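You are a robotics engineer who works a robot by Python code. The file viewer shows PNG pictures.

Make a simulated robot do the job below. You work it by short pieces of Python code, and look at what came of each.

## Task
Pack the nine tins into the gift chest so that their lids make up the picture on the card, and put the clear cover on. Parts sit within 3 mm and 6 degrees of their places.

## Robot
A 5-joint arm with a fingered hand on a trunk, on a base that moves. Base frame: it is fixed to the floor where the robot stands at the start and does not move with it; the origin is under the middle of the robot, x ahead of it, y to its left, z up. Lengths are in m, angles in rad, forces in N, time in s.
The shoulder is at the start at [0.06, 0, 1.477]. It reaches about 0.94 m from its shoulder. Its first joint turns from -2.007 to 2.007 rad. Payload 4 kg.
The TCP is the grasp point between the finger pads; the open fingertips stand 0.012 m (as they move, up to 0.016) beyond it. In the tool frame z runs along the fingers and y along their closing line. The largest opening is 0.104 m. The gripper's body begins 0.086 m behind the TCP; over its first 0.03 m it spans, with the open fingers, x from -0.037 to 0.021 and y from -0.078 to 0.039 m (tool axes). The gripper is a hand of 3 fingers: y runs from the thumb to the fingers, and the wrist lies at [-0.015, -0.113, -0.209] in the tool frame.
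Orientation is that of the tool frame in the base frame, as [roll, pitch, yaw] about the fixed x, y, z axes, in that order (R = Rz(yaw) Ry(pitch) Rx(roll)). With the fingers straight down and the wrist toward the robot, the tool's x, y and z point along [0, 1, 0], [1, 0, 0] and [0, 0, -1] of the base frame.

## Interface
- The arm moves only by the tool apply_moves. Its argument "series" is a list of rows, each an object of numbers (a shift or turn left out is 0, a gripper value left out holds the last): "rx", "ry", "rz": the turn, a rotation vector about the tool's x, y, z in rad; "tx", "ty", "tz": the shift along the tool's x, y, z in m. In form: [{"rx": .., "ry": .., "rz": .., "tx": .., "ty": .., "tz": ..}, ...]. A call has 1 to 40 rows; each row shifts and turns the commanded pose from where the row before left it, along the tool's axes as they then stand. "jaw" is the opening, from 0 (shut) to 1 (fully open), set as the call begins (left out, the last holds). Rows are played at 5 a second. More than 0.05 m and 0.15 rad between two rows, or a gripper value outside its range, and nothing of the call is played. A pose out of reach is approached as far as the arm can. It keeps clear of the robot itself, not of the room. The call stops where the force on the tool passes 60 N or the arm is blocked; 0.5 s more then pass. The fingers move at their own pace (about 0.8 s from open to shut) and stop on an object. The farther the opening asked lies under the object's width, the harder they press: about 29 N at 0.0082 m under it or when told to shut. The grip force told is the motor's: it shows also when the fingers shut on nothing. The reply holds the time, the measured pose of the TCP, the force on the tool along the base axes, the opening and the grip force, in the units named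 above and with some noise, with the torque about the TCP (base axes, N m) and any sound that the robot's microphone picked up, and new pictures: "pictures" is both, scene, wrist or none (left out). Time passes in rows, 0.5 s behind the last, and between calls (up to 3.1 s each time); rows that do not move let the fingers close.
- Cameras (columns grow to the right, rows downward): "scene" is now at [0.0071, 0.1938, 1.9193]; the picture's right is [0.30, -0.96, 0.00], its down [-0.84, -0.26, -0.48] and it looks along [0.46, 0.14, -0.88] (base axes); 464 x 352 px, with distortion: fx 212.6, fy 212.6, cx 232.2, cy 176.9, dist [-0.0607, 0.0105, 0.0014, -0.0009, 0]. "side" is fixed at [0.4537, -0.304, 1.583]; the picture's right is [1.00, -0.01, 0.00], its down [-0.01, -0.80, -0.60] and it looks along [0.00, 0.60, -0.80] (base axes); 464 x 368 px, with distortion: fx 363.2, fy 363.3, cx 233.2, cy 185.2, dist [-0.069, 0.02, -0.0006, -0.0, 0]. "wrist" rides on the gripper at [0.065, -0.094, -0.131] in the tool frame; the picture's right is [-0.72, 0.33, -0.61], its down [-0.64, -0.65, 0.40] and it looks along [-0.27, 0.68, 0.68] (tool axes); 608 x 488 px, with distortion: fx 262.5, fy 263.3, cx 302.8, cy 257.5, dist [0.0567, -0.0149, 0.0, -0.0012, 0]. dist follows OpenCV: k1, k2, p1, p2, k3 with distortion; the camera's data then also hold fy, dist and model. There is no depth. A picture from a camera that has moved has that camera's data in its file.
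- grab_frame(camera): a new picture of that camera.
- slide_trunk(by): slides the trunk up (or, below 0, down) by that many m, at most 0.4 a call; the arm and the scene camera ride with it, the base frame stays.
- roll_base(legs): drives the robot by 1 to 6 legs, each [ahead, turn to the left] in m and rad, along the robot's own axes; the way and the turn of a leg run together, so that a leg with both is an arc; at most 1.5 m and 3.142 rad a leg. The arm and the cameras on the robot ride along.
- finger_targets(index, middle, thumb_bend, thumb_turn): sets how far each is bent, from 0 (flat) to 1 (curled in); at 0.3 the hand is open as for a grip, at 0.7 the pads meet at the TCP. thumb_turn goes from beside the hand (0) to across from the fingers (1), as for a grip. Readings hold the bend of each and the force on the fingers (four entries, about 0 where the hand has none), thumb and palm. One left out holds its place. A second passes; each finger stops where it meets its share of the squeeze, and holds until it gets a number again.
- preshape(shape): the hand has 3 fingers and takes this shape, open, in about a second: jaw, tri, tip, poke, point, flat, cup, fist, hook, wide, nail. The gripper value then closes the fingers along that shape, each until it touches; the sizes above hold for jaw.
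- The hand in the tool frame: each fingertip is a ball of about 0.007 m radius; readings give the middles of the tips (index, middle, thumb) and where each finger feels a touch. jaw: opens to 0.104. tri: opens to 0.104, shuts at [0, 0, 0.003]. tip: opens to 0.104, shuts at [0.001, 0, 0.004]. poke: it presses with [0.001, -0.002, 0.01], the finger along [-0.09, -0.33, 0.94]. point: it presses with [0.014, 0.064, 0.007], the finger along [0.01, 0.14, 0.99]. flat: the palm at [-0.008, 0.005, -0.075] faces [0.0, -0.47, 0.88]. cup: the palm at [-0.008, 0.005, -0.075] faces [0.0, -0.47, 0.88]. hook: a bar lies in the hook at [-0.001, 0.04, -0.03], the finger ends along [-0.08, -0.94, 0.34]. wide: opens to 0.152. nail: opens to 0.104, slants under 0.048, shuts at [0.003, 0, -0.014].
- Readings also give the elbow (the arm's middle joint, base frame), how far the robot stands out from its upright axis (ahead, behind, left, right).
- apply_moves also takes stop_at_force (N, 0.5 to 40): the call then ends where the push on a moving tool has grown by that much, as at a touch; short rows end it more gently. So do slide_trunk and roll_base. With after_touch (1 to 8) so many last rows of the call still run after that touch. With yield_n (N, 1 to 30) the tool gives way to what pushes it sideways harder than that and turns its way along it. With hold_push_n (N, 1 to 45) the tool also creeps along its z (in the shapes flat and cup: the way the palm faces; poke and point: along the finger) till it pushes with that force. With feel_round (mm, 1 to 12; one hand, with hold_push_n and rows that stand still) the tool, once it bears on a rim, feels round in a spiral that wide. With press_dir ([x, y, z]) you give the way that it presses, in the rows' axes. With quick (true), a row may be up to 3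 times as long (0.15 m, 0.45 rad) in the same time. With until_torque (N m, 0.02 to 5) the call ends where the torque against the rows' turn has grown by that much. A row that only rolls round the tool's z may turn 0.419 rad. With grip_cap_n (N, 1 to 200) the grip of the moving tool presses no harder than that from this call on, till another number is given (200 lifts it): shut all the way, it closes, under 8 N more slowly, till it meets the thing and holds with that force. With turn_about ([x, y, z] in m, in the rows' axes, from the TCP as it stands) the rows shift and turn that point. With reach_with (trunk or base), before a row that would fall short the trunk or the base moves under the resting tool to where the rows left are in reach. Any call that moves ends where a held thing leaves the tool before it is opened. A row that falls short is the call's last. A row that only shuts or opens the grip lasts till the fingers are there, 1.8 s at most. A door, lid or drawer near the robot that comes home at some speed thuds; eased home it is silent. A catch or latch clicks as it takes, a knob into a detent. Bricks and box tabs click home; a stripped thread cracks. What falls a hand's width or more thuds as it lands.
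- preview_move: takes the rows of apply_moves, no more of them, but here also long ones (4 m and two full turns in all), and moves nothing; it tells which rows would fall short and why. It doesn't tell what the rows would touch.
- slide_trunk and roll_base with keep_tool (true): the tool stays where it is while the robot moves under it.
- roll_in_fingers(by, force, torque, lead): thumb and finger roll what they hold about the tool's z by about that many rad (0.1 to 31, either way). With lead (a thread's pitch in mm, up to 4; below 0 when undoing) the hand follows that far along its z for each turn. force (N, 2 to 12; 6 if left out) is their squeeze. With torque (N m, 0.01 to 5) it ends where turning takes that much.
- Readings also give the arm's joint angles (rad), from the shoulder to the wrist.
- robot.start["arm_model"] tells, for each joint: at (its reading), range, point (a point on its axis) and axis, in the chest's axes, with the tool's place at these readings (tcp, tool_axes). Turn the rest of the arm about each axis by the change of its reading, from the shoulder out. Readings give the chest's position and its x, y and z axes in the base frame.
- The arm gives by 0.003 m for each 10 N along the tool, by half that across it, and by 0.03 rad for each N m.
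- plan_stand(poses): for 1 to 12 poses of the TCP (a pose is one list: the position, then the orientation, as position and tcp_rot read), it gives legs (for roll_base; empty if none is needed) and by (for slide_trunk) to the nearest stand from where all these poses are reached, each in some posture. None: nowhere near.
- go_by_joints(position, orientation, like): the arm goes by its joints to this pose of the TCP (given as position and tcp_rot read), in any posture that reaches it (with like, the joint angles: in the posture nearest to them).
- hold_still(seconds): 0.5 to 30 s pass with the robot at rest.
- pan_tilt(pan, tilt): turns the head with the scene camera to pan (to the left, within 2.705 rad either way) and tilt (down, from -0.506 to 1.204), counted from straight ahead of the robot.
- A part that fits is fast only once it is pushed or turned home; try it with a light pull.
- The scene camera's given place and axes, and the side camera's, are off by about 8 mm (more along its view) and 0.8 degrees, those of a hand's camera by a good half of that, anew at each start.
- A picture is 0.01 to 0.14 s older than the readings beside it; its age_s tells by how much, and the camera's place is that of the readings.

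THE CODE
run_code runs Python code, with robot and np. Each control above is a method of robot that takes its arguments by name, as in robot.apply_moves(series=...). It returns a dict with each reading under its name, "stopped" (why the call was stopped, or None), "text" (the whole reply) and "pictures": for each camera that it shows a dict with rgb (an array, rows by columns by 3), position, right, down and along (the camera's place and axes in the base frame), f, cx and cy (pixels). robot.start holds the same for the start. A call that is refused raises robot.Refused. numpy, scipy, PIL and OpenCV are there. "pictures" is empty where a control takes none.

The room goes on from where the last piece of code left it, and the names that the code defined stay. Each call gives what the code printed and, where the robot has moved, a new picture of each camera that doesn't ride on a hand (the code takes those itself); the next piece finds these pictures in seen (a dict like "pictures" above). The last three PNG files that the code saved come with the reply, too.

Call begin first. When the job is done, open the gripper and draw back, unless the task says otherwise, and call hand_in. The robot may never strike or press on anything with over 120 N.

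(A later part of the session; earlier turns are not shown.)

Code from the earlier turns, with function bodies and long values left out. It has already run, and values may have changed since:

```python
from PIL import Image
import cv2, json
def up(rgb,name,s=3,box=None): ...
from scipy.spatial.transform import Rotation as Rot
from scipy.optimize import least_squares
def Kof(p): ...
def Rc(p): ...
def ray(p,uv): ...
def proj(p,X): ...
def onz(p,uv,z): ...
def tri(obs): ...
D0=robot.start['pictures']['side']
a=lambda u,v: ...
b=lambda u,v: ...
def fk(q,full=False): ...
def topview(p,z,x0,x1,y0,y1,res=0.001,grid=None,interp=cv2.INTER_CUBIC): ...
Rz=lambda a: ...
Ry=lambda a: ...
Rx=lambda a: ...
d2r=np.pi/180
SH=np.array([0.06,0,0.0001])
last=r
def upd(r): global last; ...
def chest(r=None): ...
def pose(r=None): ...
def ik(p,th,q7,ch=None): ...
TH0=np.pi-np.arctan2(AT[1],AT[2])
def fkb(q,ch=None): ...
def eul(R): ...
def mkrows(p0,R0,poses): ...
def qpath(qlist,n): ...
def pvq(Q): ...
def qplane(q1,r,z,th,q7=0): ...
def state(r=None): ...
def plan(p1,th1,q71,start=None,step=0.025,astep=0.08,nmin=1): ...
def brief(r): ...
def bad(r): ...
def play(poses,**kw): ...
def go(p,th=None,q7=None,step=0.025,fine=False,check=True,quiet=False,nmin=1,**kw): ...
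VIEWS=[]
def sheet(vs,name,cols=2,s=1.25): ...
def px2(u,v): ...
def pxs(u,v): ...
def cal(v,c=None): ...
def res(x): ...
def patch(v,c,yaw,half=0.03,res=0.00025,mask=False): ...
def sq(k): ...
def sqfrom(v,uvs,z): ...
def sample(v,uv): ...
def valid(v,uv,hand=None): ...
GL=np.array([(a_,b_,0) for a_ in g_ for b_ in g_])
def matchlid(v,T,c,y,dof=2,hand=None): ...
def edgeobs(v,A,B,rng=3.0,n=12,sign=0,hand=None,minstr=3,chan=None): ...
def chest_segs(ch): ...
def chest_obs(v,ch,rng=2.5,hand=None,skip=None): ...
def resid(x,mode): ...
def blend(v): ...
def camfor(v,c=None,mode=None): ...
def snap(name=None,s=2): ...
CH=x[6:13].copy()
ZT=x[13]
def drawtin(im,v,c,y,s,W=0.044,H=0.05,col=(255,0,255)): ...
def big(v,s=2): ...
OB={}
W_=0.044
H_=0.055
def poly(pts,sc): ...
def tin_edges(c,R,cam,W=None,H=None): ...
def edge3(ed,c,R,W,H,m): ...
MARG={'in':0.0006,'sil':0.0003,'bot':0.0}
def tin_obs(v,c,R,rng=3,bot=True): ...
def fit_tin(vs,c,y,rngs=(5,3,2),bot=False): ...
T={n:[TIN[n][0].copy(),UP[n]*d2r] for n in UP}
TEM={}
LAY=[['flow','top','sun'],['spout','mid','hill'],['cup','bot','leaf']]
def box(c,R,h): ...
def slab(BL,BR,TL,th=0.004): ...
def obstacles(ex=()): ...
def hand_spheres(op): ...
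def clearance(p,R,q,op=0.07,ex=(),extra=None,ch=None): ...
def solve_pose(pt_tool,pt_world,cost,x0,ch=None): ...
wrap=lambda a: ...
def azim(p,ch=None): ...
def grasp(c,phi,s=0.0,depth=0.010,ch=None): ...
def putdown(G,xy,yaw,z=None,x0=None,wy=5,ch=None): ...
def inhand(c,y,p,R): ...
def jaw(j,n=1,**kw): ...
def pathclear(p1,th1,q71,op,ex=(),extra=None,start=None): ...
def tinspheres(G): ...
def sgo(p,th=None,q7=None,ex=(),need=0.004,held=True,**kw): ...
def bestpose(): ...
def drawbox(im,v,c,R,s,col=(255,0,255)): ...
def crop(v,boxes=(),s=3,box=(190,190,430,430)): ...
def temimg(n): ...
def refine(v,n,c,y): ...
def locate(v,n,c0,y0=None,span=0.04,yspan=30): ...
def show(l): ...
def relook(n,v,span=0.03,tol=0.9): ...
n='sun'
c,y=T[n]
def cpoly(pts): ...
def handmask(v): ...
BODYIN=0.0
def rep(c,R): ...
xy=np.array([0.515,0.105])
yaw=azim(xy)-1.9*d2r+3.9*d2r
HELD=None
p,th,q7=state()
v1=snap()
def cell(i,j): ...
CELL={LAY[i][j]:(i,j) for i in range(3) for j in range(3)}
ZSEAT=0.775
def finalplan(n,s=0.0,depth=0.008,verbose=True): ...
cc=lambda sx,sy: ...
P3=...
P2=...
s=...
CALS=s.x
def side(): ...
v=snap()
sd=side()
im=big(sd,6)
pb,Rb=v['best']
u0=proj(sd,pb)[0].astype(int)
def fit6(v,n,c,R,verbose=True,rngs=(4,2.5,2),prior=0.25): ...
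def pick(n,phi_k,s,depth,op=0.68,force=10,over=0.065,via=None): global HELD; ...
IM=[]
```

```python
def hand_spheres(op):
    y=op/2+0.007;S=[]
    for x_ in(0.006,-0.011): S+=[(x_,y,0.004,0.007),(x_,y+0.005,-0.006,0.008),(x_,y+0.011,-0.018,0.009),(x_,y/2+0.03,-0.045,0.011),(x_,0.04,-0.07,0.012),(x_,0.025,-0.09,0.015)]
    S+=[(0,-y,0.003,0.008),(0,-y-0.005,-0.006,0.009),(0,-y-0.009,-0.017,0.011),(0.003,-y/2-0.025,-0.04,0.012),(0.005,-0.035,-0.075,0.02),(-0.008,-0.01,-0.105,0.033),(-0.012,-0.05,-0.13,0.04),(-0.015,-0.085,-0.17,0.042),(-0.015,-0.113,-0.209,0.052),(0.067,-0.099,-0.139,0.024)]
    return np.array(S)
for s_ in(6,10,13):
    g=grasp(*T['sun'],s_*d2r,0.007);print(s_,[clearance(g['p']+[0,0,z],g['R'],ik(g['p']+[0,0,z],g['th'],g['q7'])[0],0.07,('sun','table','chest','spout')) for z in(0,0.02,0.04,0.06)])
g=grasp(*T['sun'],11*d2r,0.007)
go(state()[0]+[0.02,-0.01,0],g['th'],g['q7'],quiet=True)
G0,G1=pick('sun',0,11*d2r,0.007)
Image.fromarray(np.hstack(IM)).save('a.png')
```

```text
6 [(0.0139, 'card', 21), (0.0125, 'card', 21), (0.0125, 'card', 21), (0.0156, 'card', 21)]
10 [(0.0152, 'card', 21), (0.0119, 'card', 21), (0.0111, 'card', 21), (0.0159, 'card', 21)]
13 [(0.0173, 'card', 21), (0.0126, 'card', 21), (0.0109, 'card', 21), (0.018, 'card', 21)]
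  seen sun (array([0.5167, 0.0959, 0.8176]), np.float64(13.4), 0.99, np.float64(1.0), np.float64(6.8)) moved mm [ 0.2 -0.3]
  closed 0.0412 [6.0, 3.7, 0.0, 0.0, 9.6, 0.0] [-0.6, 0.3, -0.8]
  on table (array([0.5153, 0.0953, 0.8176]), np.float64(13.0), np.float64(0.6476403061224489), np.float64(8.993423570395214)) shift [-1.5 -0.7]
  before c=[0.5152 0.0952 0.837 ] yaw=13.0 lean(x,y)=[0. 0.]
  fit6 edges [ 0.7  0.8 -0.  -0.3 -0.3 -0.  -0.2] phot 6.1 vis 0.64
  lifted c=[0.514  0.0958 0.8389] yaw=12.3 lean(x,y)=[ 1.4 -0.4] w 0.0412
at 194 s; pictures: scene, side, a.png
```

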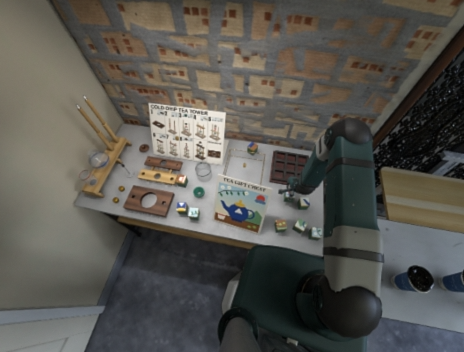

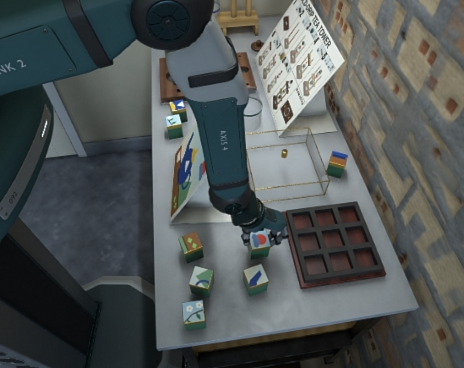

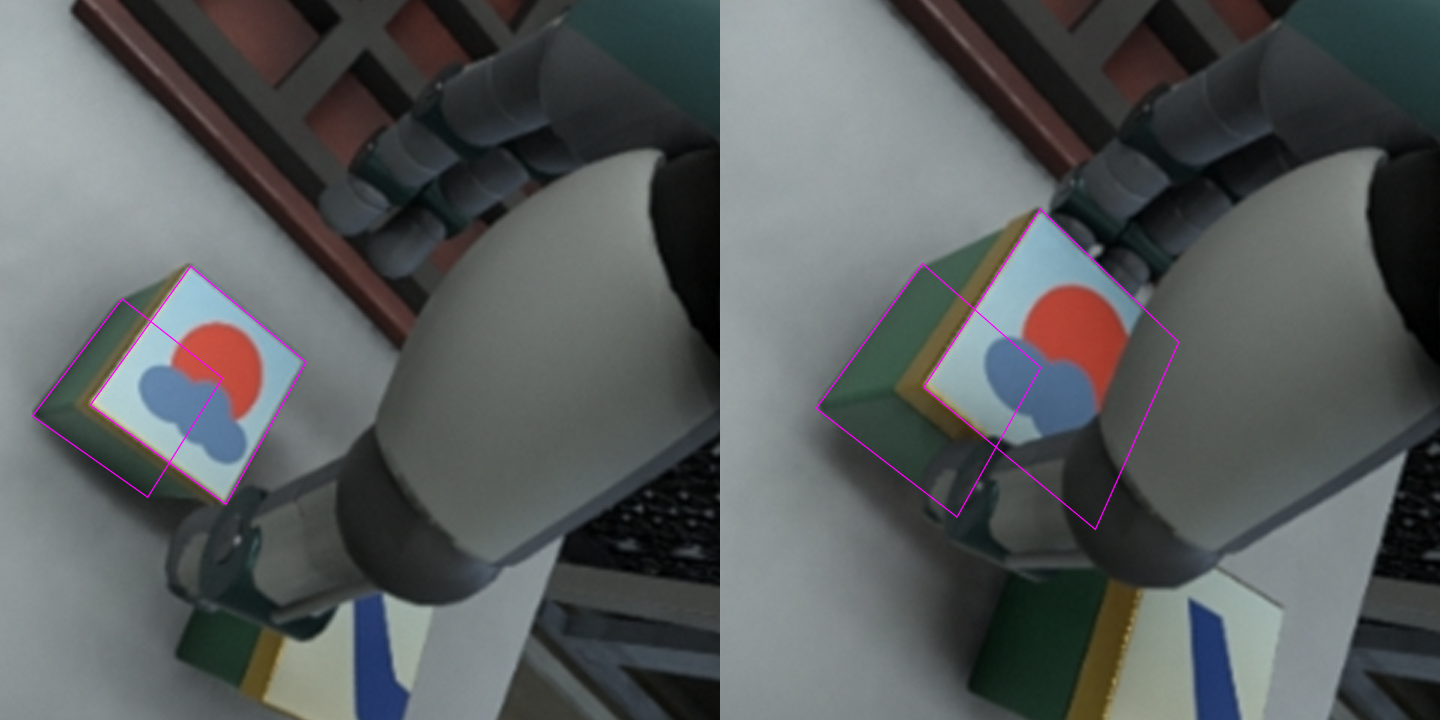

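```python
def body_segs(v,c,R,hb,H):
    e=R.T@(v['position']-c);h=W_/2
    N=[np.array([1,0,0.]),np.array([0,1,0.]),np.array([-1,0,0.]),np.array([0,-1,0.])]
    vis=[(e@a_-h)/np.linalg.norm(e) for a_ in N];S=[]
    for k in range(4):
        a_,t=N[k],N[(k+1)%4]
        if vis[k]>0.15:
            for u0,u1 in((-0.9,-0.3),(-0.3,0.3),(0.3,0.9)): S.append((a_+t*u0+[0,0,-1],a_+t*u1+[0,0,-1]))
        if vis[k]*vis[(k+1)%4]<0 and max(vis[k],vis[(k+1)%4])>0.15:
            for z0,z1 in((-0.33,-0.63),(-0.63,-0.93)): S.append((a_+t+[0,0,z0],a_+t+[0,0,z1]))
    return S
def body_obs(v,c,R,hb,H,rng=3,minstr=4):
    out=[];sc=np.array([hb,hb,H])
    for A,B in body_segs(v,c,R,hb,H):
        uv=proj(v,[c+R@(A*sc),c+R@(B*sc),c+R@[0,0,-H/2]]);t=uv[1]-uv[0];sg=np.sign(np.array([-t[1],t[0]])@(uv[2]-uv[0]))
        o=edgeobs(v,c+R@(A*sc),c+R@(B*sc),rng,hand=handmask(v),minstr=minstr,sign=sg,chan=[-0.7,1,-0.3])
        if o: out.append(((A+B)/2,o[0],o[1]))
    return out
V=[camfor(v) for v in VIEWS]
DATA=[]
for i,v in enumerate(V):
    for n_ in('spout','hill','flow','sun'):
        if n_=='sun':
            if i<9: c,y=np.array([0.5036,0.0852,ZT]),92.2*d2r
            else: continue
        else: c,y=T[n_]
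        cc_=(c-v['position'])@Rc(v)
        if np.hypot(cc_[0],cc_[1])>1.2*cc_[2] or cc_[2]>0.33: continue
        l=refine(v,n_,c,y)
        if l is None or l[2]<0.7 or l[3]>9: continue
        ob=body_obs(v,l[0],Rz(l[1]),0.022,0.055)
        if ob: DATA.append((n_,i,l[0],Rz(l[1]),ob))
def f(x):
    out=[]
    for n_,i,c,R,ob in DATA:
        k=['spout','hill','flow','sun'].index(n_)
        P=(np.array([o[0] for o in ob])*[x[0],x[0],x[1]]+np.r_[x[2+2*k:4+2*k],0])@R.T+c
        out.append(((proj(V[i],P)-np.array([o[1] for o in ob]))*np.array([o[2] for o in ob])).sum(1))
    return np.concatenate(out+[x[2:]*500])
s=least_squares(f,np.r_[0.022,0.055,np.zeros(8)],loss='soft_l1',f_scale=0.4,x_scale=0.001)
print(len(s.fun),np.median(abs(s.fun)),s.x*1000,np.sqrt(np.diag(np.linalg.inv(s.jac.T@s.jac)))*400)
for v in V[-3:]:
    pb,Rb=v['best'];print(v['t'],pb)
v=V[-3];print(rep(*fit6(v,'sun',T['sun'][0],Rz(T['sun'][1]))))
v=V[-2];print(rep(*fit6(v,'sun',T['sun'][0],Rz(T['sun'][1]))))
```

```text
61 0.13663706195680447 [21.5017 56.1984 -0.8075  0.0339  0.7687 -0.3156 -0.     -0.     -0.631   0.0186] [0.0691 0.5628 0.1361 0.2204 0.4061 0.3809 0.8    0.8    0.2589 0.8001]
186.4 [0.5166 0.0982 0.8739]
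192.6 [0.516  0.0983 0.8084]
194.2 [0.5159 0.0983 0.8278]
  fit6 edges [ 0.   0.4  0.1  0.  -0.2 -0.4 -0.3 -0.3 -0.4] phot 2.6 vis 1.0
c=[0.5166 0.0961 0.8176] yaw=13.5 lean(x,y)=[-0.4 -0.2]
  fit6 edges [ 0.5  0.7 -0.2 -0.2 -0.4 -0.1] phot 6.3 vis 0.64
c=[0.5139 0.096  0.8197] yaw=12.3 lean(x,y)=[ 1.4 -0.1]
at 194 s; pictures: none, as the robot has not moved
```

```python
BODYIN=0.0005
def fit_chest(vs,ch=None,skip=None,rngs=(3,2)):
    ch=(CH if ch is None else ch).copy()
    for rng in rngs:
        ob=[chest_obs(v,ch,rng,handmask(v),(lambda M,k,nr,v=v:hidden(v,M))) for v in vs];c0=ch.copy()
        def f(x):
            c_=c0.copy();c_[[0,1,3]]=x;Ms=np.array([(A+B)/2 for A,B,_,_ in chest_segs(c_)]);out=[]
            for v,o in zip(vs,ob):
                if o: out.append(((proj(v,Ms[[e[0] for e in o]])-np.array([e[1] for e in o]))*np.array([e[2] for e in o])).sum(1))
            return np.concatenate(out+[(x-c0[[0,1,3]])*[100,100,10]])
        s=least_squares(f,c0[[0,1,3]],loss='cauchy',f_scale=0.4,x_scale=[0.001,0.001,0.01]);ch[[0,1,3]]=s.x
    return ch,len(s.fun)-3,float(np.median(abs(s.fun[:-3]))) if len(s.fun)>3 else 9
def hidden(v,M):
    boxes=[(c,Rz(y)) for k,(c,y) in T.items() if not(HELD and k==HELD[0])]
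    if HELD: pb,Rb=v['best'];boxes.append((pb+Rb@HELD[1][0],Rb@HELD[1][1]))
    P=M+(v['position']-M)*np.linspace(0,0.6,40)[:,None]
    for c,R in boxes:
        L=(P-c)@R
        if ((abs(L[:,0])<0.031)&(abs(L[:,1])<0.031)&(L[:,2]<0.006)&(L[:,2]>-0.06)).any(): return True
    return False
def drawcell(im,v,xy,s,col=(0,255,0)):
    P=np.array([(1,1,0),(1,-1,0),(-1,-1,0),(-1,1,0)])*CH[6]/2@Rz(CH[3]).T+np.r_[xy,CH[2]]
    cv2.polylines(im,[(((proj(v,P)+.5)*s-.5)*16).astype(np.int32)],True,col,1,cv2.LINE_AA,4)
def cropc(v,c,R,xy,s=4,box=(200,220,380,400)):
    im=big(v,s);drawbox(im,v,c,R,s);drawcell(im,v,xy,s);return im[box[1]*s:box[3]*s,box[0]*s:box[2]*s]
def foot(c,R): return c+R@[0,0,-H_]
def inch(p,n): return np.round((Rz(-CH[3])@(p-np.r_[cell(*CELL[n]),ZSEAT]))*1000,1)
n='sun';v=V[-1];pb,Rb=v['best'];c4,R4=fit6(v,n,pb+Rb@G0[0],Rb@G0[1]);print(rep(c4,R4))
G=(Rb.T@(c4-pb),Rb.T@R4);HELD=(n,G)
p,th,q7=state()
o=putdown(G,cell(*CELL[n]),CH[3],CH[2]+0.006,[th,q7],wy=0.7);print('tilt',o['tilt']/d2r,'yawerr',o['yawerr']/d2r,o['q'])
sgo([0.55,0.085,0.865],quiet=True)
sgo([o['p'][0],o['p'][1],0.865],o['th'],o['q7'],quiet=True);va_=snap()
sgo(o['p'],o['th'],o['q7'],fine=True,step=0.01,need=0.002);v=snap();pb,Rb=v['best']
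for vv in(va_,v):
    ch,k,e=fit_chest([vv]);print('chest',(ch-CH)[[0,1,3]]*1000,k,e)
c5,R5=fit6(v,n,pb+Rb@G[0],Rb@G[1]);print(rep(c5,R5),'foot',inch(foot(c5,R5),n),'G0 foot',inch(foot(pb+Rb@G0[0],Rb@G0[1]),n))
Image.fromarray(cropc(v,c5,R5,cell(*CELL[n]),5)).save('a.png')
```

```text
fit6 edges [ 0.1  0.3  0.  -0.2 -0.3 -0.  -0.1] phot 6.0 vis 0.64
c=[0.5135 0.0961 0.8396] yaw=12.2 lean(x,y)=[ 1.8 -0.8]
tilt 0.09879261446472708 yawerr 0.09665084423628952 [-0.0865  1.7004  0.      0.5008  0.      0.4588 -0.0989]
t=201 p=[0.7717 0.0738 0.8448] F=[0.1, 0.6, -0.5] w=0.0397 g=10.2 | touch: [[0.0071, 0.0212, 0.0046], [-0.0107, 0.021, 0.0047], [0.0003, -0.0252, 0.0023]]
chest [ 1.0502 -0.374   0.4711] 10 0.05907501128383868
chest [ 0.2487 -1.0449  0.5534] 10 0.1282174622611269
  fit6 edges [ 0.3  0.5 -0.2 -0.2 -0.2  0.2  0. ] phot 3.4 vis 0.65
c=[0.7693 0.0724 0.8564] yaw=9.4 lean(x,y)=[1.2 0.8] foot [-1.7  0.4 26.4] G0 foot [ 2.5 -1.4 23.9]
at 201 s; pictures: scene, side, a.png
```

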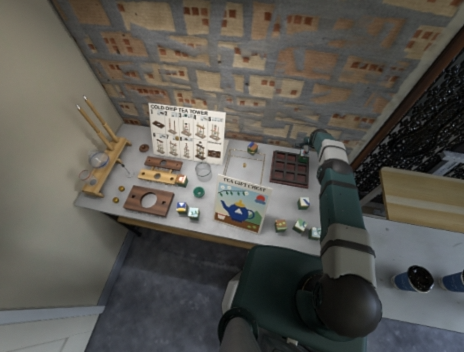

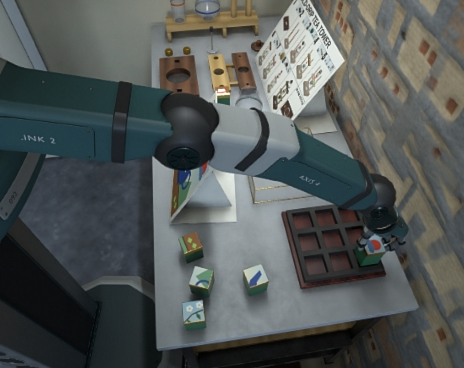

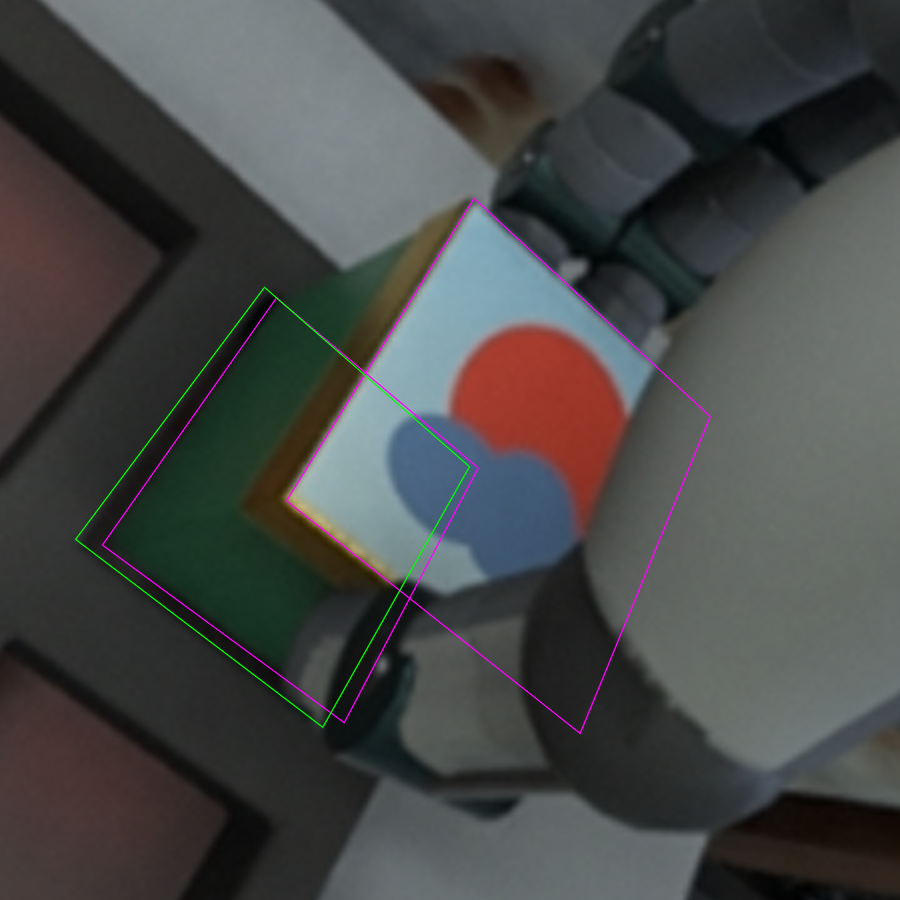

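```python
p,th,q7=state()
tgt=pb+Rz(CH[3])@np.array([0.0016,-0.0007,-0.004])
go(tgt,th,q7,quiet=True);v=snap();pb,Rb=v['best']
c5,R5=fit6(v,n,pb+Rb@G[0],Rb@G[1]);print(rep(c5,R5),'foot',inch(foot(c5,R5),n),fit_chest([v])[0][:2]-CH[:2])
IM=[cropc(v,c5,R5,cell(*CELL[n]),4)]
def down(d,f=3.0,step=0.002,**kw):
    p,R=pose();k=int(np.ceil(d/step))
    r=upd(robot.apply_moves(series=mkrows(p,R,[(p-[0,0,d*(i+1)/k],R) for i in range(k)]),stop_at_force=f,**kw));return r
r=down(0.026);print(brief(r)[:100],r['stopped'])
v=snap();pb,Rb=v['best']
c6,R6=fit6(v,n,pb+Rb@G[0],Rb@G[1]);print(rep(c6,R6),'foot',inch(foot(c6,R6),n),'pred',inch(foot(pb+Rb@G[0],Rb@G[1]),n),last['mean force'])
IM.append(cropc(v,c6,R6,cell(*CELL[n]),4));Image.fromarray(np.hstack(IM)).save('a.png')
```

```text
fit6 edges [ 0.2  0.5 -0.1 -0.1 -0.2  0.2  0. ] phot 3.4 vis 0.65
c=[0.7714 0.0728 0.8518] yaw=8.7 lean(x,y)=[0.5 0.8] foot [ 1.1  0.4 21.8] [-0.     -0.0008]
t=204 p=[0.7752 0.0741 0.8384] F=[-0.5, 0.2, 0.2] w=0.0404 g=9.8 | touch: [[0.006, 0.0215, 0.0053],  stopped in row 3: the force on the tool changed by as much as was asked; the commanded pose now lies on the row's line, as far along as the tool got
  fit6 edges [ 0.2  0.3 -0.2 -0.1 -0.3  0.   0.1] phot 3.7 vis 0.63
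c=[0.7712 0.0719 0.8504] yaw=8.7 lean(x,y)=[ 1.  -0.4] foot [ 0.5  0.8 20.5] pred [ 2.5  0.4 20.3] [-0.96, -0.22, 0.39]
at 204 s; pictures: scene, side, a.png
```

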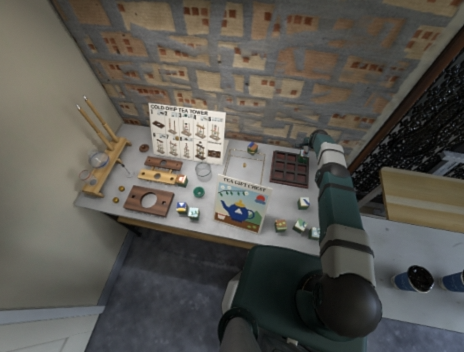

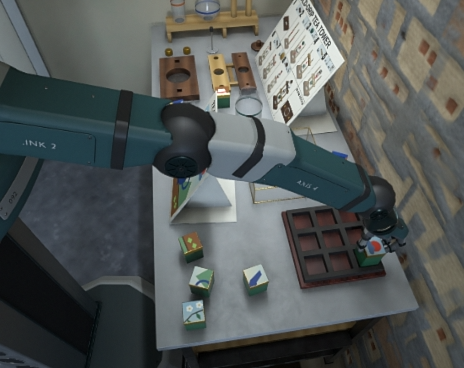

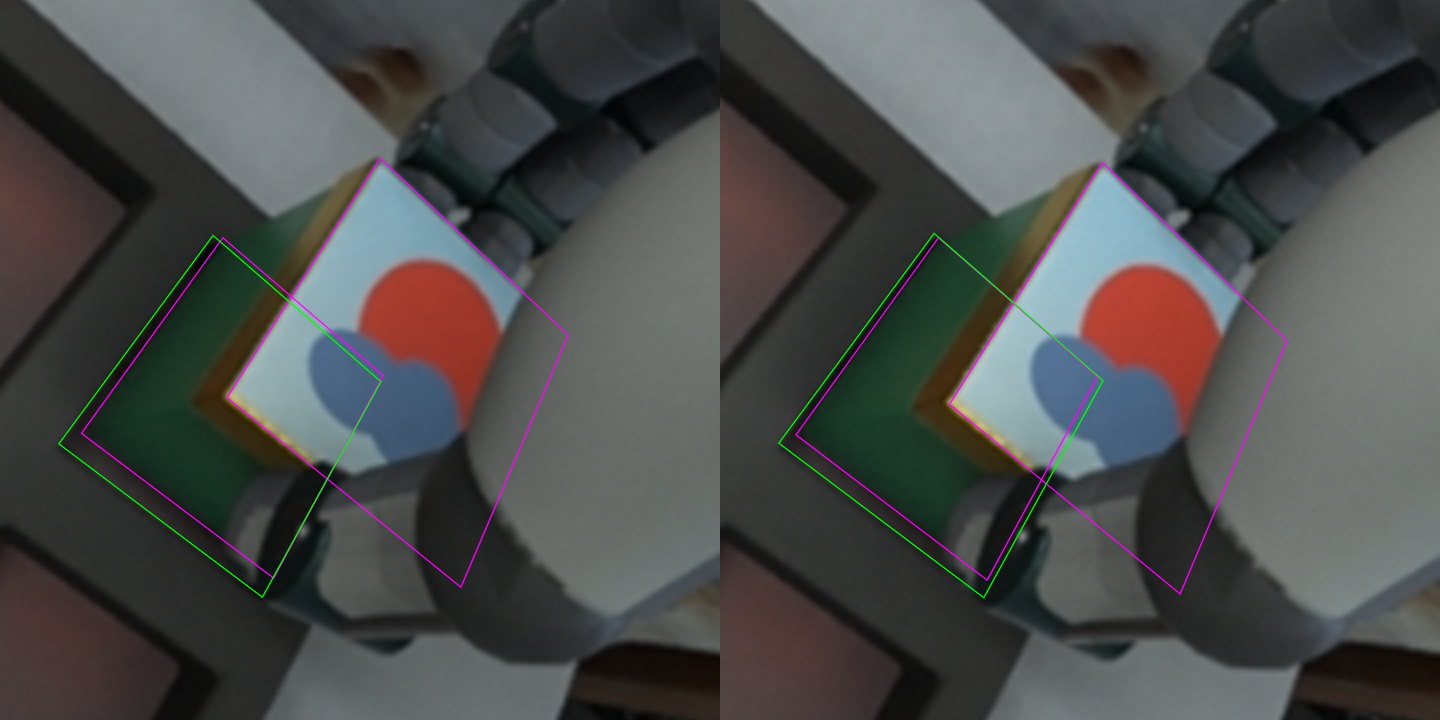

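```python
def foot_gap(v,c,R,zf):
    """foot centre from the visible foot edges, given the foot's height"""
    f0=foot(c,R);d=f0-v['position'];f1=v['position']+d*(zf-v['position'][2])/d[2]
    c=c+f1-f0
    for rng in(3,2):
        ob=[o for o in body_obs(v,c,R,0.0215,H_,rng,2.0) if o[0][2]==-1]
        if len(ob)<3: break
        P=(np.array([o[0] for o in ob])*[0.0215,0.0215,H_])@R.T
        s=least_squares(lambda x:np.r_[((proj(v,P+c+np.r_[x,0]*0.001)-np.array([o[1] for o in ob]))*np.array([o[2] for o in ob])).sum(1),x*0.2],[0.,0.],loss='soft_l1',f_scale=0.4)
        c=c+np.r_[s.x,0]*0.001
    return foot(c,R),len(ob)
ff,k=foot_gap(v,c6,R6,CH[2]);print(inch(ff,n),k, fit_chest([v])[0][:2]-CH[:2])
p,R=pose()
r=play([(p+[0,0,0.002],R),(p+Rz(CH[3])@[-0.0018,0.0,0.002],R)]);print(brief(r)[:80])
r=down(0.024);print(brief(r)[:100],r['stopped'])
v=snap();pb,Rb=v['best']
c6,R6=fit6(v,n,pb+Rb@G[0],Rb@G[1]);print(rep(c6,R6),'foot',inch(foot(c6,R6),n),'pred',inch(foot(pb+Rb@G[0],Rb@G[1]),n),last['mean force'])
Image.fromarray(cropc(v,c6,R6,cell(*CELL[n]),4)).save('a.png')
```

```text
[ 1.1  0.4 18.1] 5 [ 0.0001 -0.0008]
t=205 p=[0.7717 0.0728 0.84  ] F=[-0.4, -0.3, -0.3] w=0.0387 g=10.1 | touch: [[0
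t=208 p=[0.7735 0.0735 0.8238] F=[-0.3, -0.5, 1.1] w=0.0401 g=10.6 | touch: [[0.0061, 0.0214, 0.0038 stopped in row 11: the force on the tool changed by as much as was asked; the commanded pose now lies on the row's line, as far along as the tool got
  fit6 edges [-1.  -1.   0.8  0.5  0.8  0.1  0.4] phot 3.6 vis 0.63
c=[0.7718 0.0704 0.8332] yaw=9.1 lean(x,y)=[-1.   0.7] foot [ 2.5 -2.1  3.2] pred [1.4 0.2 5.3] [-0.15, 0.19, 1.18]
at 208 s; pictures: scene, side, a.png
```

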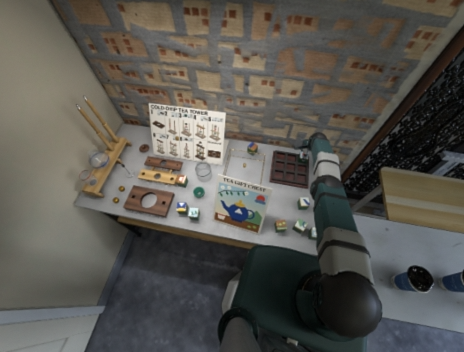

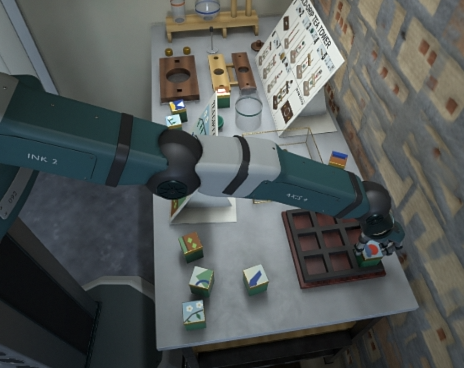

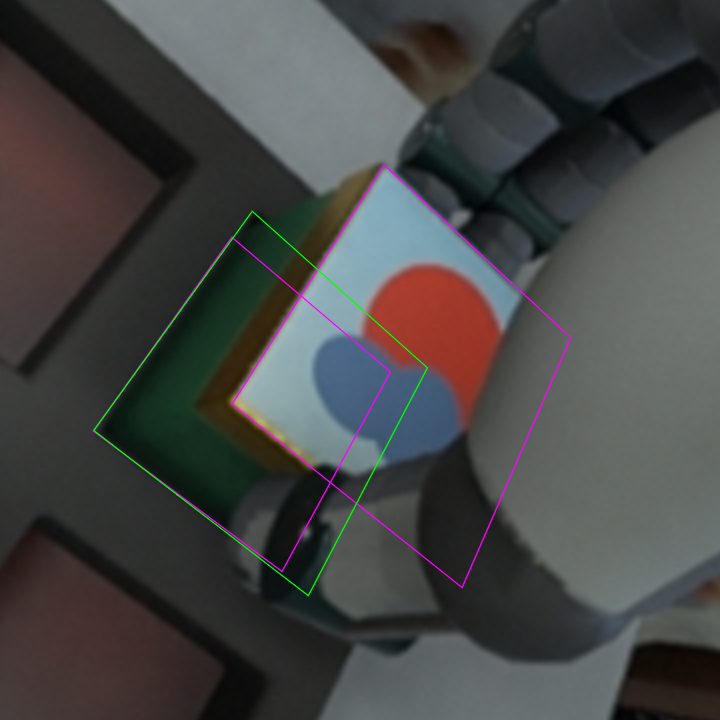

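```python
r=jaw(0.55,3);print(brief(r)[:90]);HELD=None
T[n]=[np.r_[cell(*CELL[n]),0.778+H_],CH[3]]
p,th,q7=state();go(p+[0,0,0.05],step=0.012,quiet=True);va_=snap()
sgo([0.70,0.03,0.92],TH0+0.4,0,quiet=True);vb_=snap()
def lid3d(vs,n,c,y):
    """lid centre by triangulating the template match of several views"""
    obs=[];ys=[]
    for v in vs:
        l=refine(v,n,c,y)
        if l and l[3]<12: obs.append((v,proj(v,l[0])[0]));ys.append(l[1])
    X,e=tri(obs);return X,np.mean(ys),e
sgo([0.60,0.06,0.92],TH0+0.05,0,quiet=True);vc_=snap()
X,y_,e=lid3d([va_,vb_,vc_],n,*T[n]);print(X,y_/d2r,e,inch(X-[0,0,H_],n))
ch,k,e=fit_chest([va_,vb_,vc_]);print((ch-CH)*1000,k,e)
sheet([vb_,vc_],'a.png')
```

```text
t=210 p=[0.7734 0.0735 0.8236] F=[0.4, -0.4, -0.4] w=0.0568 g=0.1
[0.7707 0.0719 0.835 ] 8.807958741383482 [0.005717693929133117, 0.004263681150895318] [0.8 0.3 5. ]
[0.9602 0.0884 0.     0.0922 0.     0.     0.    ] 39 0.2065667632937529
at 215 s; pictures: scene, side, a.png
```

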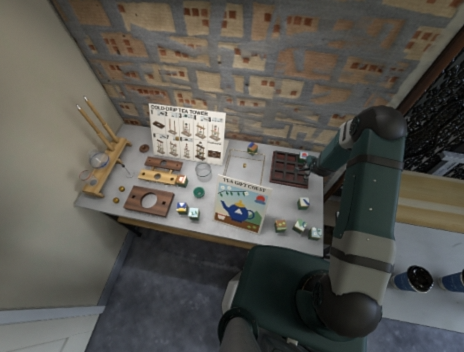

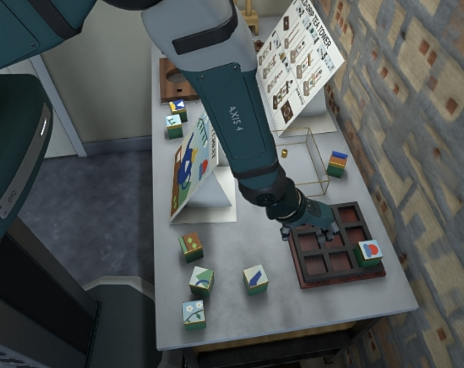

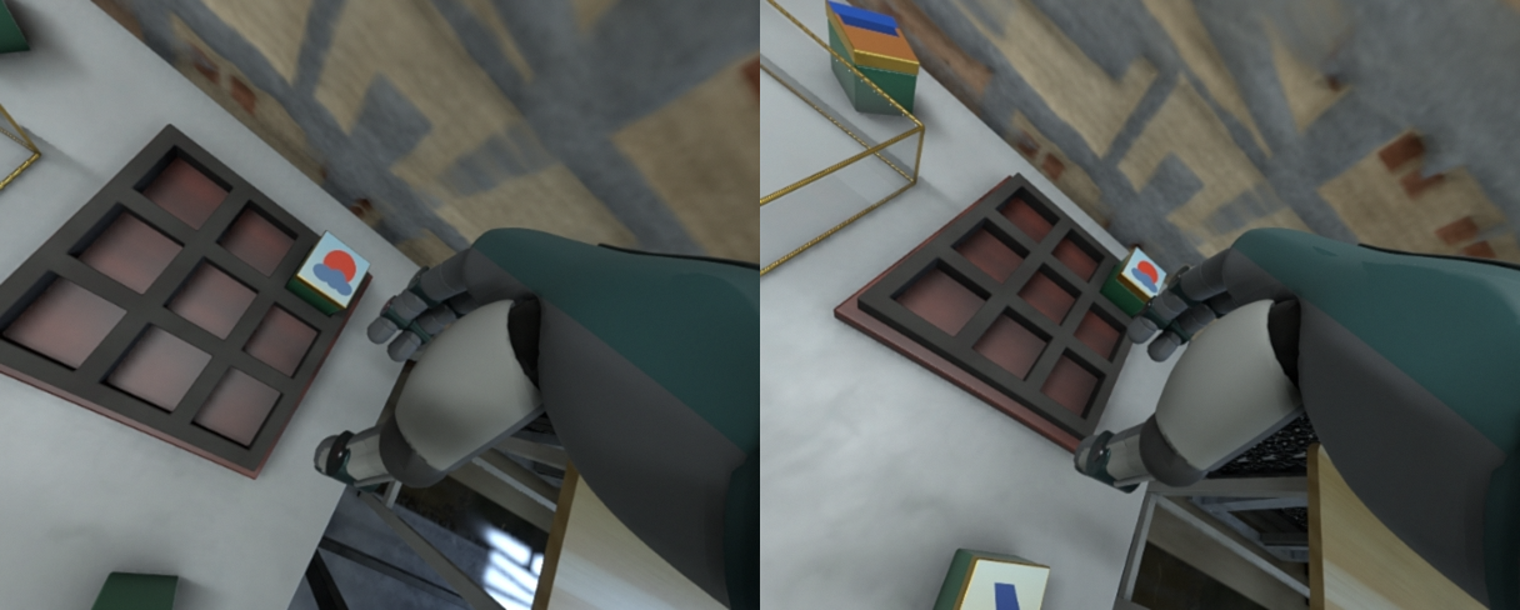

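```python
ZSEAT=0.778
def planeaz(xy,ch=None):
    cp,cR=ch or chest();sh=cp+cR@SH;r=np.hypot(xy[0]-sh[0],xy[1]-sh[1]);return azim(xy,ch)-np.arcsin(0.0137/r)
def rho_t(n): return CH[3]-planeaz(cell(*CELL[n]),HOME)
HOME=(np.array([-0.0002,-0.0001,1.3277]),np.eye(3))
def bestput(G,xy,yaw,q7g):
    best=None
    for q7 in(-2.6,-1.3,0,1.3,2.6):
        o=putdown(G,xy,yaw,x0=[np.pi,q7],wy=3)
        if abs(o['q7'])>np.pi: o=putdown(G,xy,yaw,x0=[o['th'],wrap(o['q7'])],wy=3)
        sc=o['tilt']+3*abs(o['yawerr'])+(not o['ok'])
        if best is None or sc<best[0]-1e-4: best=(sc,o)
    return best[1]
def options(n,xy,yaw=None,ss=(0,12,20),op=0.07,tmax=35):
    c,y=T[n];xy=np.array(xy);yaw=planeaz(xy)+rho_t(n) if yaw is None else yaw
    for k in range(4):
        for s_ in ss:
            g=grasp(c,y+k*np.pi/2,s_*d2r,0.009)
            if np.linalg.norm(g['err'])>0.01 or abs(g['t'])>tmax*d2r or g['R'][2,2]>0: continue
            G=inhand(c,y,g['p'],g['R']);o=bestput(G,xy,yaw,g['q7'])
            print('k %d s %2d | th %.0f q7 %.0f t %.0f %s %s | put th %.0f q7 %.0f tilt %.1f yerr %.1f %s %s'%(k,s_,g['th']/d2r,g['q7']/d2r,g['t']/d2r,g['ok'],clearance(g['p'],g['R'],g['q'],op,(n,)),o['th']/d2r,o['q7']/d2r,o['tilt']/d2r,o['yawerr']/d2r,o['ok'],clearance(o['p'],o['R'],o['q'],0.075,(n,'table'))))
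def setdown(xy,yaw=None,zc=0.885,via=()):
    global HELD
    n,G=HELD;xy=np.array(xy);yaw=planeaz(xy)+rho_t(n) if yaw is None else yaw
    p,th,q7=state();o=bestput(G,xy,yaw,q7);assert o['ok'];print('  put tilt %.1f'%(o['tilt']/d2r))
    if p[2]<zc-0.003: sgo([p[0],p[1],zc],step=0.015,quiet=True)
    for w_ in via: sgo(*w_,quiet=True)
    sgo([o['p'][0],o['p'][1],max(zc,o['p'][2]+0.03)],o['th'],o['q7'],quiet=True)
    v=snap();pb,Rb=v['best'];c5,R5=fit6(v,n,pb+Rb@G[0],Rb@G[1]);print('  carried',rep(c5,R5),'\n  expected',rep(pb+Rb@G[0],Rb@G[1]),last['grip_width'])
    if Rot.from_matrix(R5.T@Rb@G[1]).magnitude()>0.15: raise RuntimeError('tin moved in the hand')
    G=(G[0],Rb.T@R5);HELD=(n,G);o=putdown(G,xy,yaw,x0=[o['th'],o['q7']],wy=3)
    sgo(o['p']+[0,0,0.008],o['th'],o['q7'],step=0.015,quiet=True,need=0.002)
    r=down(0.014,2.5,0.0015);print('  touch at %.1f mm'%((r['position'][2]-o['p'][2])*1000),r['force'],bool(r['stopped']))
    if not r['stopped']: raise RuntimeError('no touch')
    if o['tilt']>6*d2r:
        for tb in(0.48,0.43,0.35): upd(robot.finger_targets(thumb_bend=tb))
        upd(robot.finger_targets(index=0.47,middle=0.47))
    else: jaw(0.65,3)
    HELD=None;T[n]=[np.r_[xy,ZT],yaw]
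    go(state()[0]+[0,0,0.06],step=0.012,quiet=True);jaw(0.68)
    v=snap();relook(n,v);print('  yaw off by %.1f'%((wrap(T[n][1]-planeaz(T[n][0])-rho_t(n)))/d2r))
    IM.append(crop(v,[(T[n][0],Rz(T[n][1]))]))
options('flow',[0.505,0.095])
```

```text
k 1 s  0 | th 220 q7 155 t -16 True (0.0362, 'table', 0) | put th 161 q7 -85 tilt 33.6 yerr -1.3 True (0.0077, 'cardleg', 5)
k 1 s 12 | th 207 q7 155 t -11 True (0.022, 'table', 0) | put th 166 q7 -83 tilt 22.7 yerr -0.6 True (0.0161, 'cardleg', 5)
k 1 s 20 | th 198 q7 157 t -8 True (0.0125, 'table', 0) | put th 170 q7 -81 tilt 15.4 yerr -0.3 True (0.0226, 'spout', 12)
k 3 s  0 | th 141 q7 -24 t -15 True (0.0285, 'hill', 2) | put th 190 q7 82 tilt 37.9 yerr -0.8 True (-0.0244, 'spout', 7)
k 3 s 12 | th 153 q7 -23 t -11 True (0.0221, 'table', 0) | put th 188 q7 85 tilt 25.3 yerr -0.4 True (-0.027, 'spout', 8)
k 3 s 20 | th 162 q7 -23 t -7 True (0.0125, 'table', 0) | put th 186 q7 87 tilt 17.0 yerr -0.2 True (-0.0204, 'spout', 8)
at 215 s; pictures: none, as the robot has not moved
```

```python
sgo([0.50,0.0,0.92],TH0+0.3,0,quiet=True)
G0,G1=pick('flow',1,20*d2r,0.009,via=[[0.45,-0.03,0.92]])
HELD=('flow',G1)
setdown([0.51,0.10],via=[([0.47,-0.02,0.90],170*d2r,-81*d2r)],zc=0.89)
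Image.fromarray(np.hstack([cv2.resize(i,(500,500)) for i in IM])).save('a.png')
```

```text
seen flow (array([ 0.3714, -0.0652,  0.8176]), np.float64(98.5), 0.95, np.float64(1.0), np.float64(6.9)) moved mm [ 0.2 -0. ]
  closed 0.0427 [5.7, 3.9, 0.0, 0.0, 9.4, 0.1] [0.0, -0.2, -0.6]
  on table (array([ 0.3705, -0.0653,  0.8176]), np.float64(100.1), np.float64(0.5280612244897959), np.float64(10.20050881881996)) shift [-0.9 -0.1]
  before c=[ 0.3705 -0.0653  0.8369] yaw=99.8 lean(x,y)=[0.2 0.1]
  fit6 edges [ 1.9 -0.2 -0.3 -0.7] phot 8.9 vis 0.53
  lifted c=[ 0.3705 -0.0652  0.837 ] yaw=98.8 lean(x,y)=[-1.6  0.8] w 0.042
  put tilt 16.7
  fit6 edges [ 1.8  1.9  0.1 -0.3 -0.2] phot 7.7 vis 0.53
  carried c=[0.5046 0.1158 0.9056] yaw=4.6 lean(x,y)=[-5.1 17.6] 
  expected c=[0.5042 0.1157 0.906 ] yaw=5.0 lean(x,y)=[-4.7 15.8] 0.0419
  touch at -4.7 mm [0.6, -0.7, -0.8] True
  seen flow (array([0.5104, 0.0878, 0.8176]), np.float64(3.0), 0.87, np.float64(1.0), np.float64(24.6)) moved mm [  0.4 -12.2]
Traceback (most recent call last):
  File "code44", line 5, in <module>
    setdown([0.51,0.10],via=[([0.47,-0.02,0.90],170*d2r,-81*d2r)],zc=0.89)
    ~~~~~~~^^^^^^^^^^^^^^^^^^^^^^^^^^^^^^^^^^^^^^^^^^^^^^^^^^^^^^^^^^^^^^^
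  File "code43", line 42, in setdown
    v=snap();relook(n,v);print('  yaw off by %.1f'%((wrap(T[n][1]-planeaz(T[n][0])-rho_t(n)))/d2r))
             ~~~~~~^^^^^
  File "code29", line 5, in relook
    if l is None or l[2]<tol*l[3]**2 or l[4]>14: raise RuntimeError('tin not found')
                                                 ^^^^^^^^^^^^^^^^^^^^^^^^^^^^^^^^^^^
RuntimeError: tin not found
at 262 s; pictures: scene, side
```

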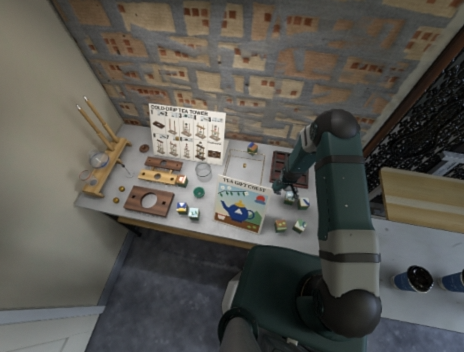

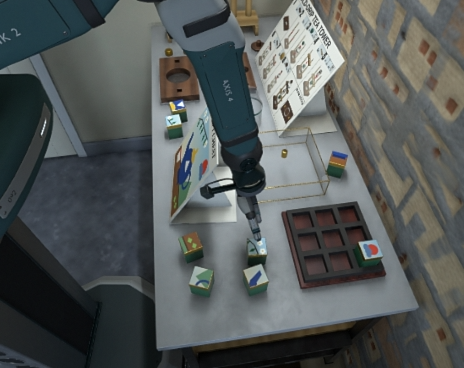

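```python
IM.append(crop(camfor(VIEWS[-1])))
T['flow']=[np.array([0.5104,0.0878,ZT]),3*d2r]
sgo([0.52,0.05,0.89],TH0+0.3,0,quiet=True);v1=snap();relook('flow',v1)
sgo([0.50,0.04,0.88],TH0,0,quiet=True);v2=snap();relook('flow',v2)
def retemplate(n,vs,iv=0):
    """lid centre and turn from silhouette and body edges, then a fresh template"""
    c,y=T[n];x=np.r_[c[:2],y]
    for rng in(3,2):
        ob=[]
        for v in vs:
            cc_=np.r_[x[:2],c[2]];R=Rz(x[2])
            o=[(np.array(e[0])*[0.0215,0.0215,0.0555],e[1],e[2]) for e in body_obs(v,cc_,R,0.0215,0.0555,rng)]
            o+=[(np.mean(edge3(e[0],np.zeros(3),np.eye(3),W_,H_,MARG),0),e[1],e[2]) for e in tin_obs(v,cc_,R,rng,False) if e[0][5]=='sil']
            ob.append(o)
        def f(x_): return np.concatenate([((proj(v,np.array([e[0] for e in o])@Rz(x_[2]).T+np.r_[x_[:2],c[2]])-np.array([e[1] for e in o]))*np.array([e[2] for e in o])).sum(1) for v,o in zip(vs,ob) if o])
        s=least_squares(f,x,loss='cauchy',f_scale=0.5,x_scale=[0.001,0.001,0.03]);x=s.x
    print('  retemplate',np.round((x[:2]-c[:2])*1000,1),round((x[2]-y)/d2r,1),np.round(s.fun,1))
    T[n]=[np.r_[x[:2],c[2]],x[2]];TEM[n]=sample(vs[iv],proj(vs[iv],GL@Rz(x[2]).T+T[n][0]))
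retemplate('flow',[v1,v2])
print('yaw off',wrap(T['flow'][1]-planeaz(T['flow'][0])-rho_t('flow'))/d2r)
for s_ in(0,5,10): finalplan('flow',s_*d2r,0.007)
Image.fromarray(np.hstack([cv2.resize(IM[-1],(600,600))]+[crop(v,[(T['flow'][0],Rz(T['flow'][1]))],3,(140,200,340,400)) for v in(v1,v2)])).save('a.png')
```

```text
seen flow (array([0.5105, 0.0888, 0.8176]), np.float64(3.4), 0.98, np.float64(1.0), np.float64(5.8)) moved mm [0.1 1. ]
  seen flow (array([0.5101, 0.0892, 0.8176]), np.float64(3.5), 0.98, np.float64(1.0), np.float64(6.1)) moved mm [-0.5  0.4]
  retemplate [ 0.8 -0.3] -0.3 [-0.3 -0.2 -1.5 -0.9  0.3  0.4  0.1  0.   0.3  0.6]
yaw off -0.2864365933234546
flow grip t 4.3 True (0.019, 'card', 21) | seat tilt 0.0 yawerr -0.0 True [-0.2462  1.6204  0.      0.791   0.      0.0806  0.1227] (0.025, 'chest', 6)
flow grip t 3.8 True (0.0189, 'card', 21) | seat tilt 0.0 yawerr -0.0 True [-0.2462  1.6848  0.      0.6239  0.      0.271   0.1222] (0.0198, 'chest', 6)
flow grip t 3.2 True (0.021, 'card', 21) | seat tilt 0.0 yawerr -0.0 False [-0.2462  1.8754  0.      0.2148  0.      0.5773  0.1208] (0.0145, 'chest', 6)
at 269 s; pictures: scene, side, a.png
```

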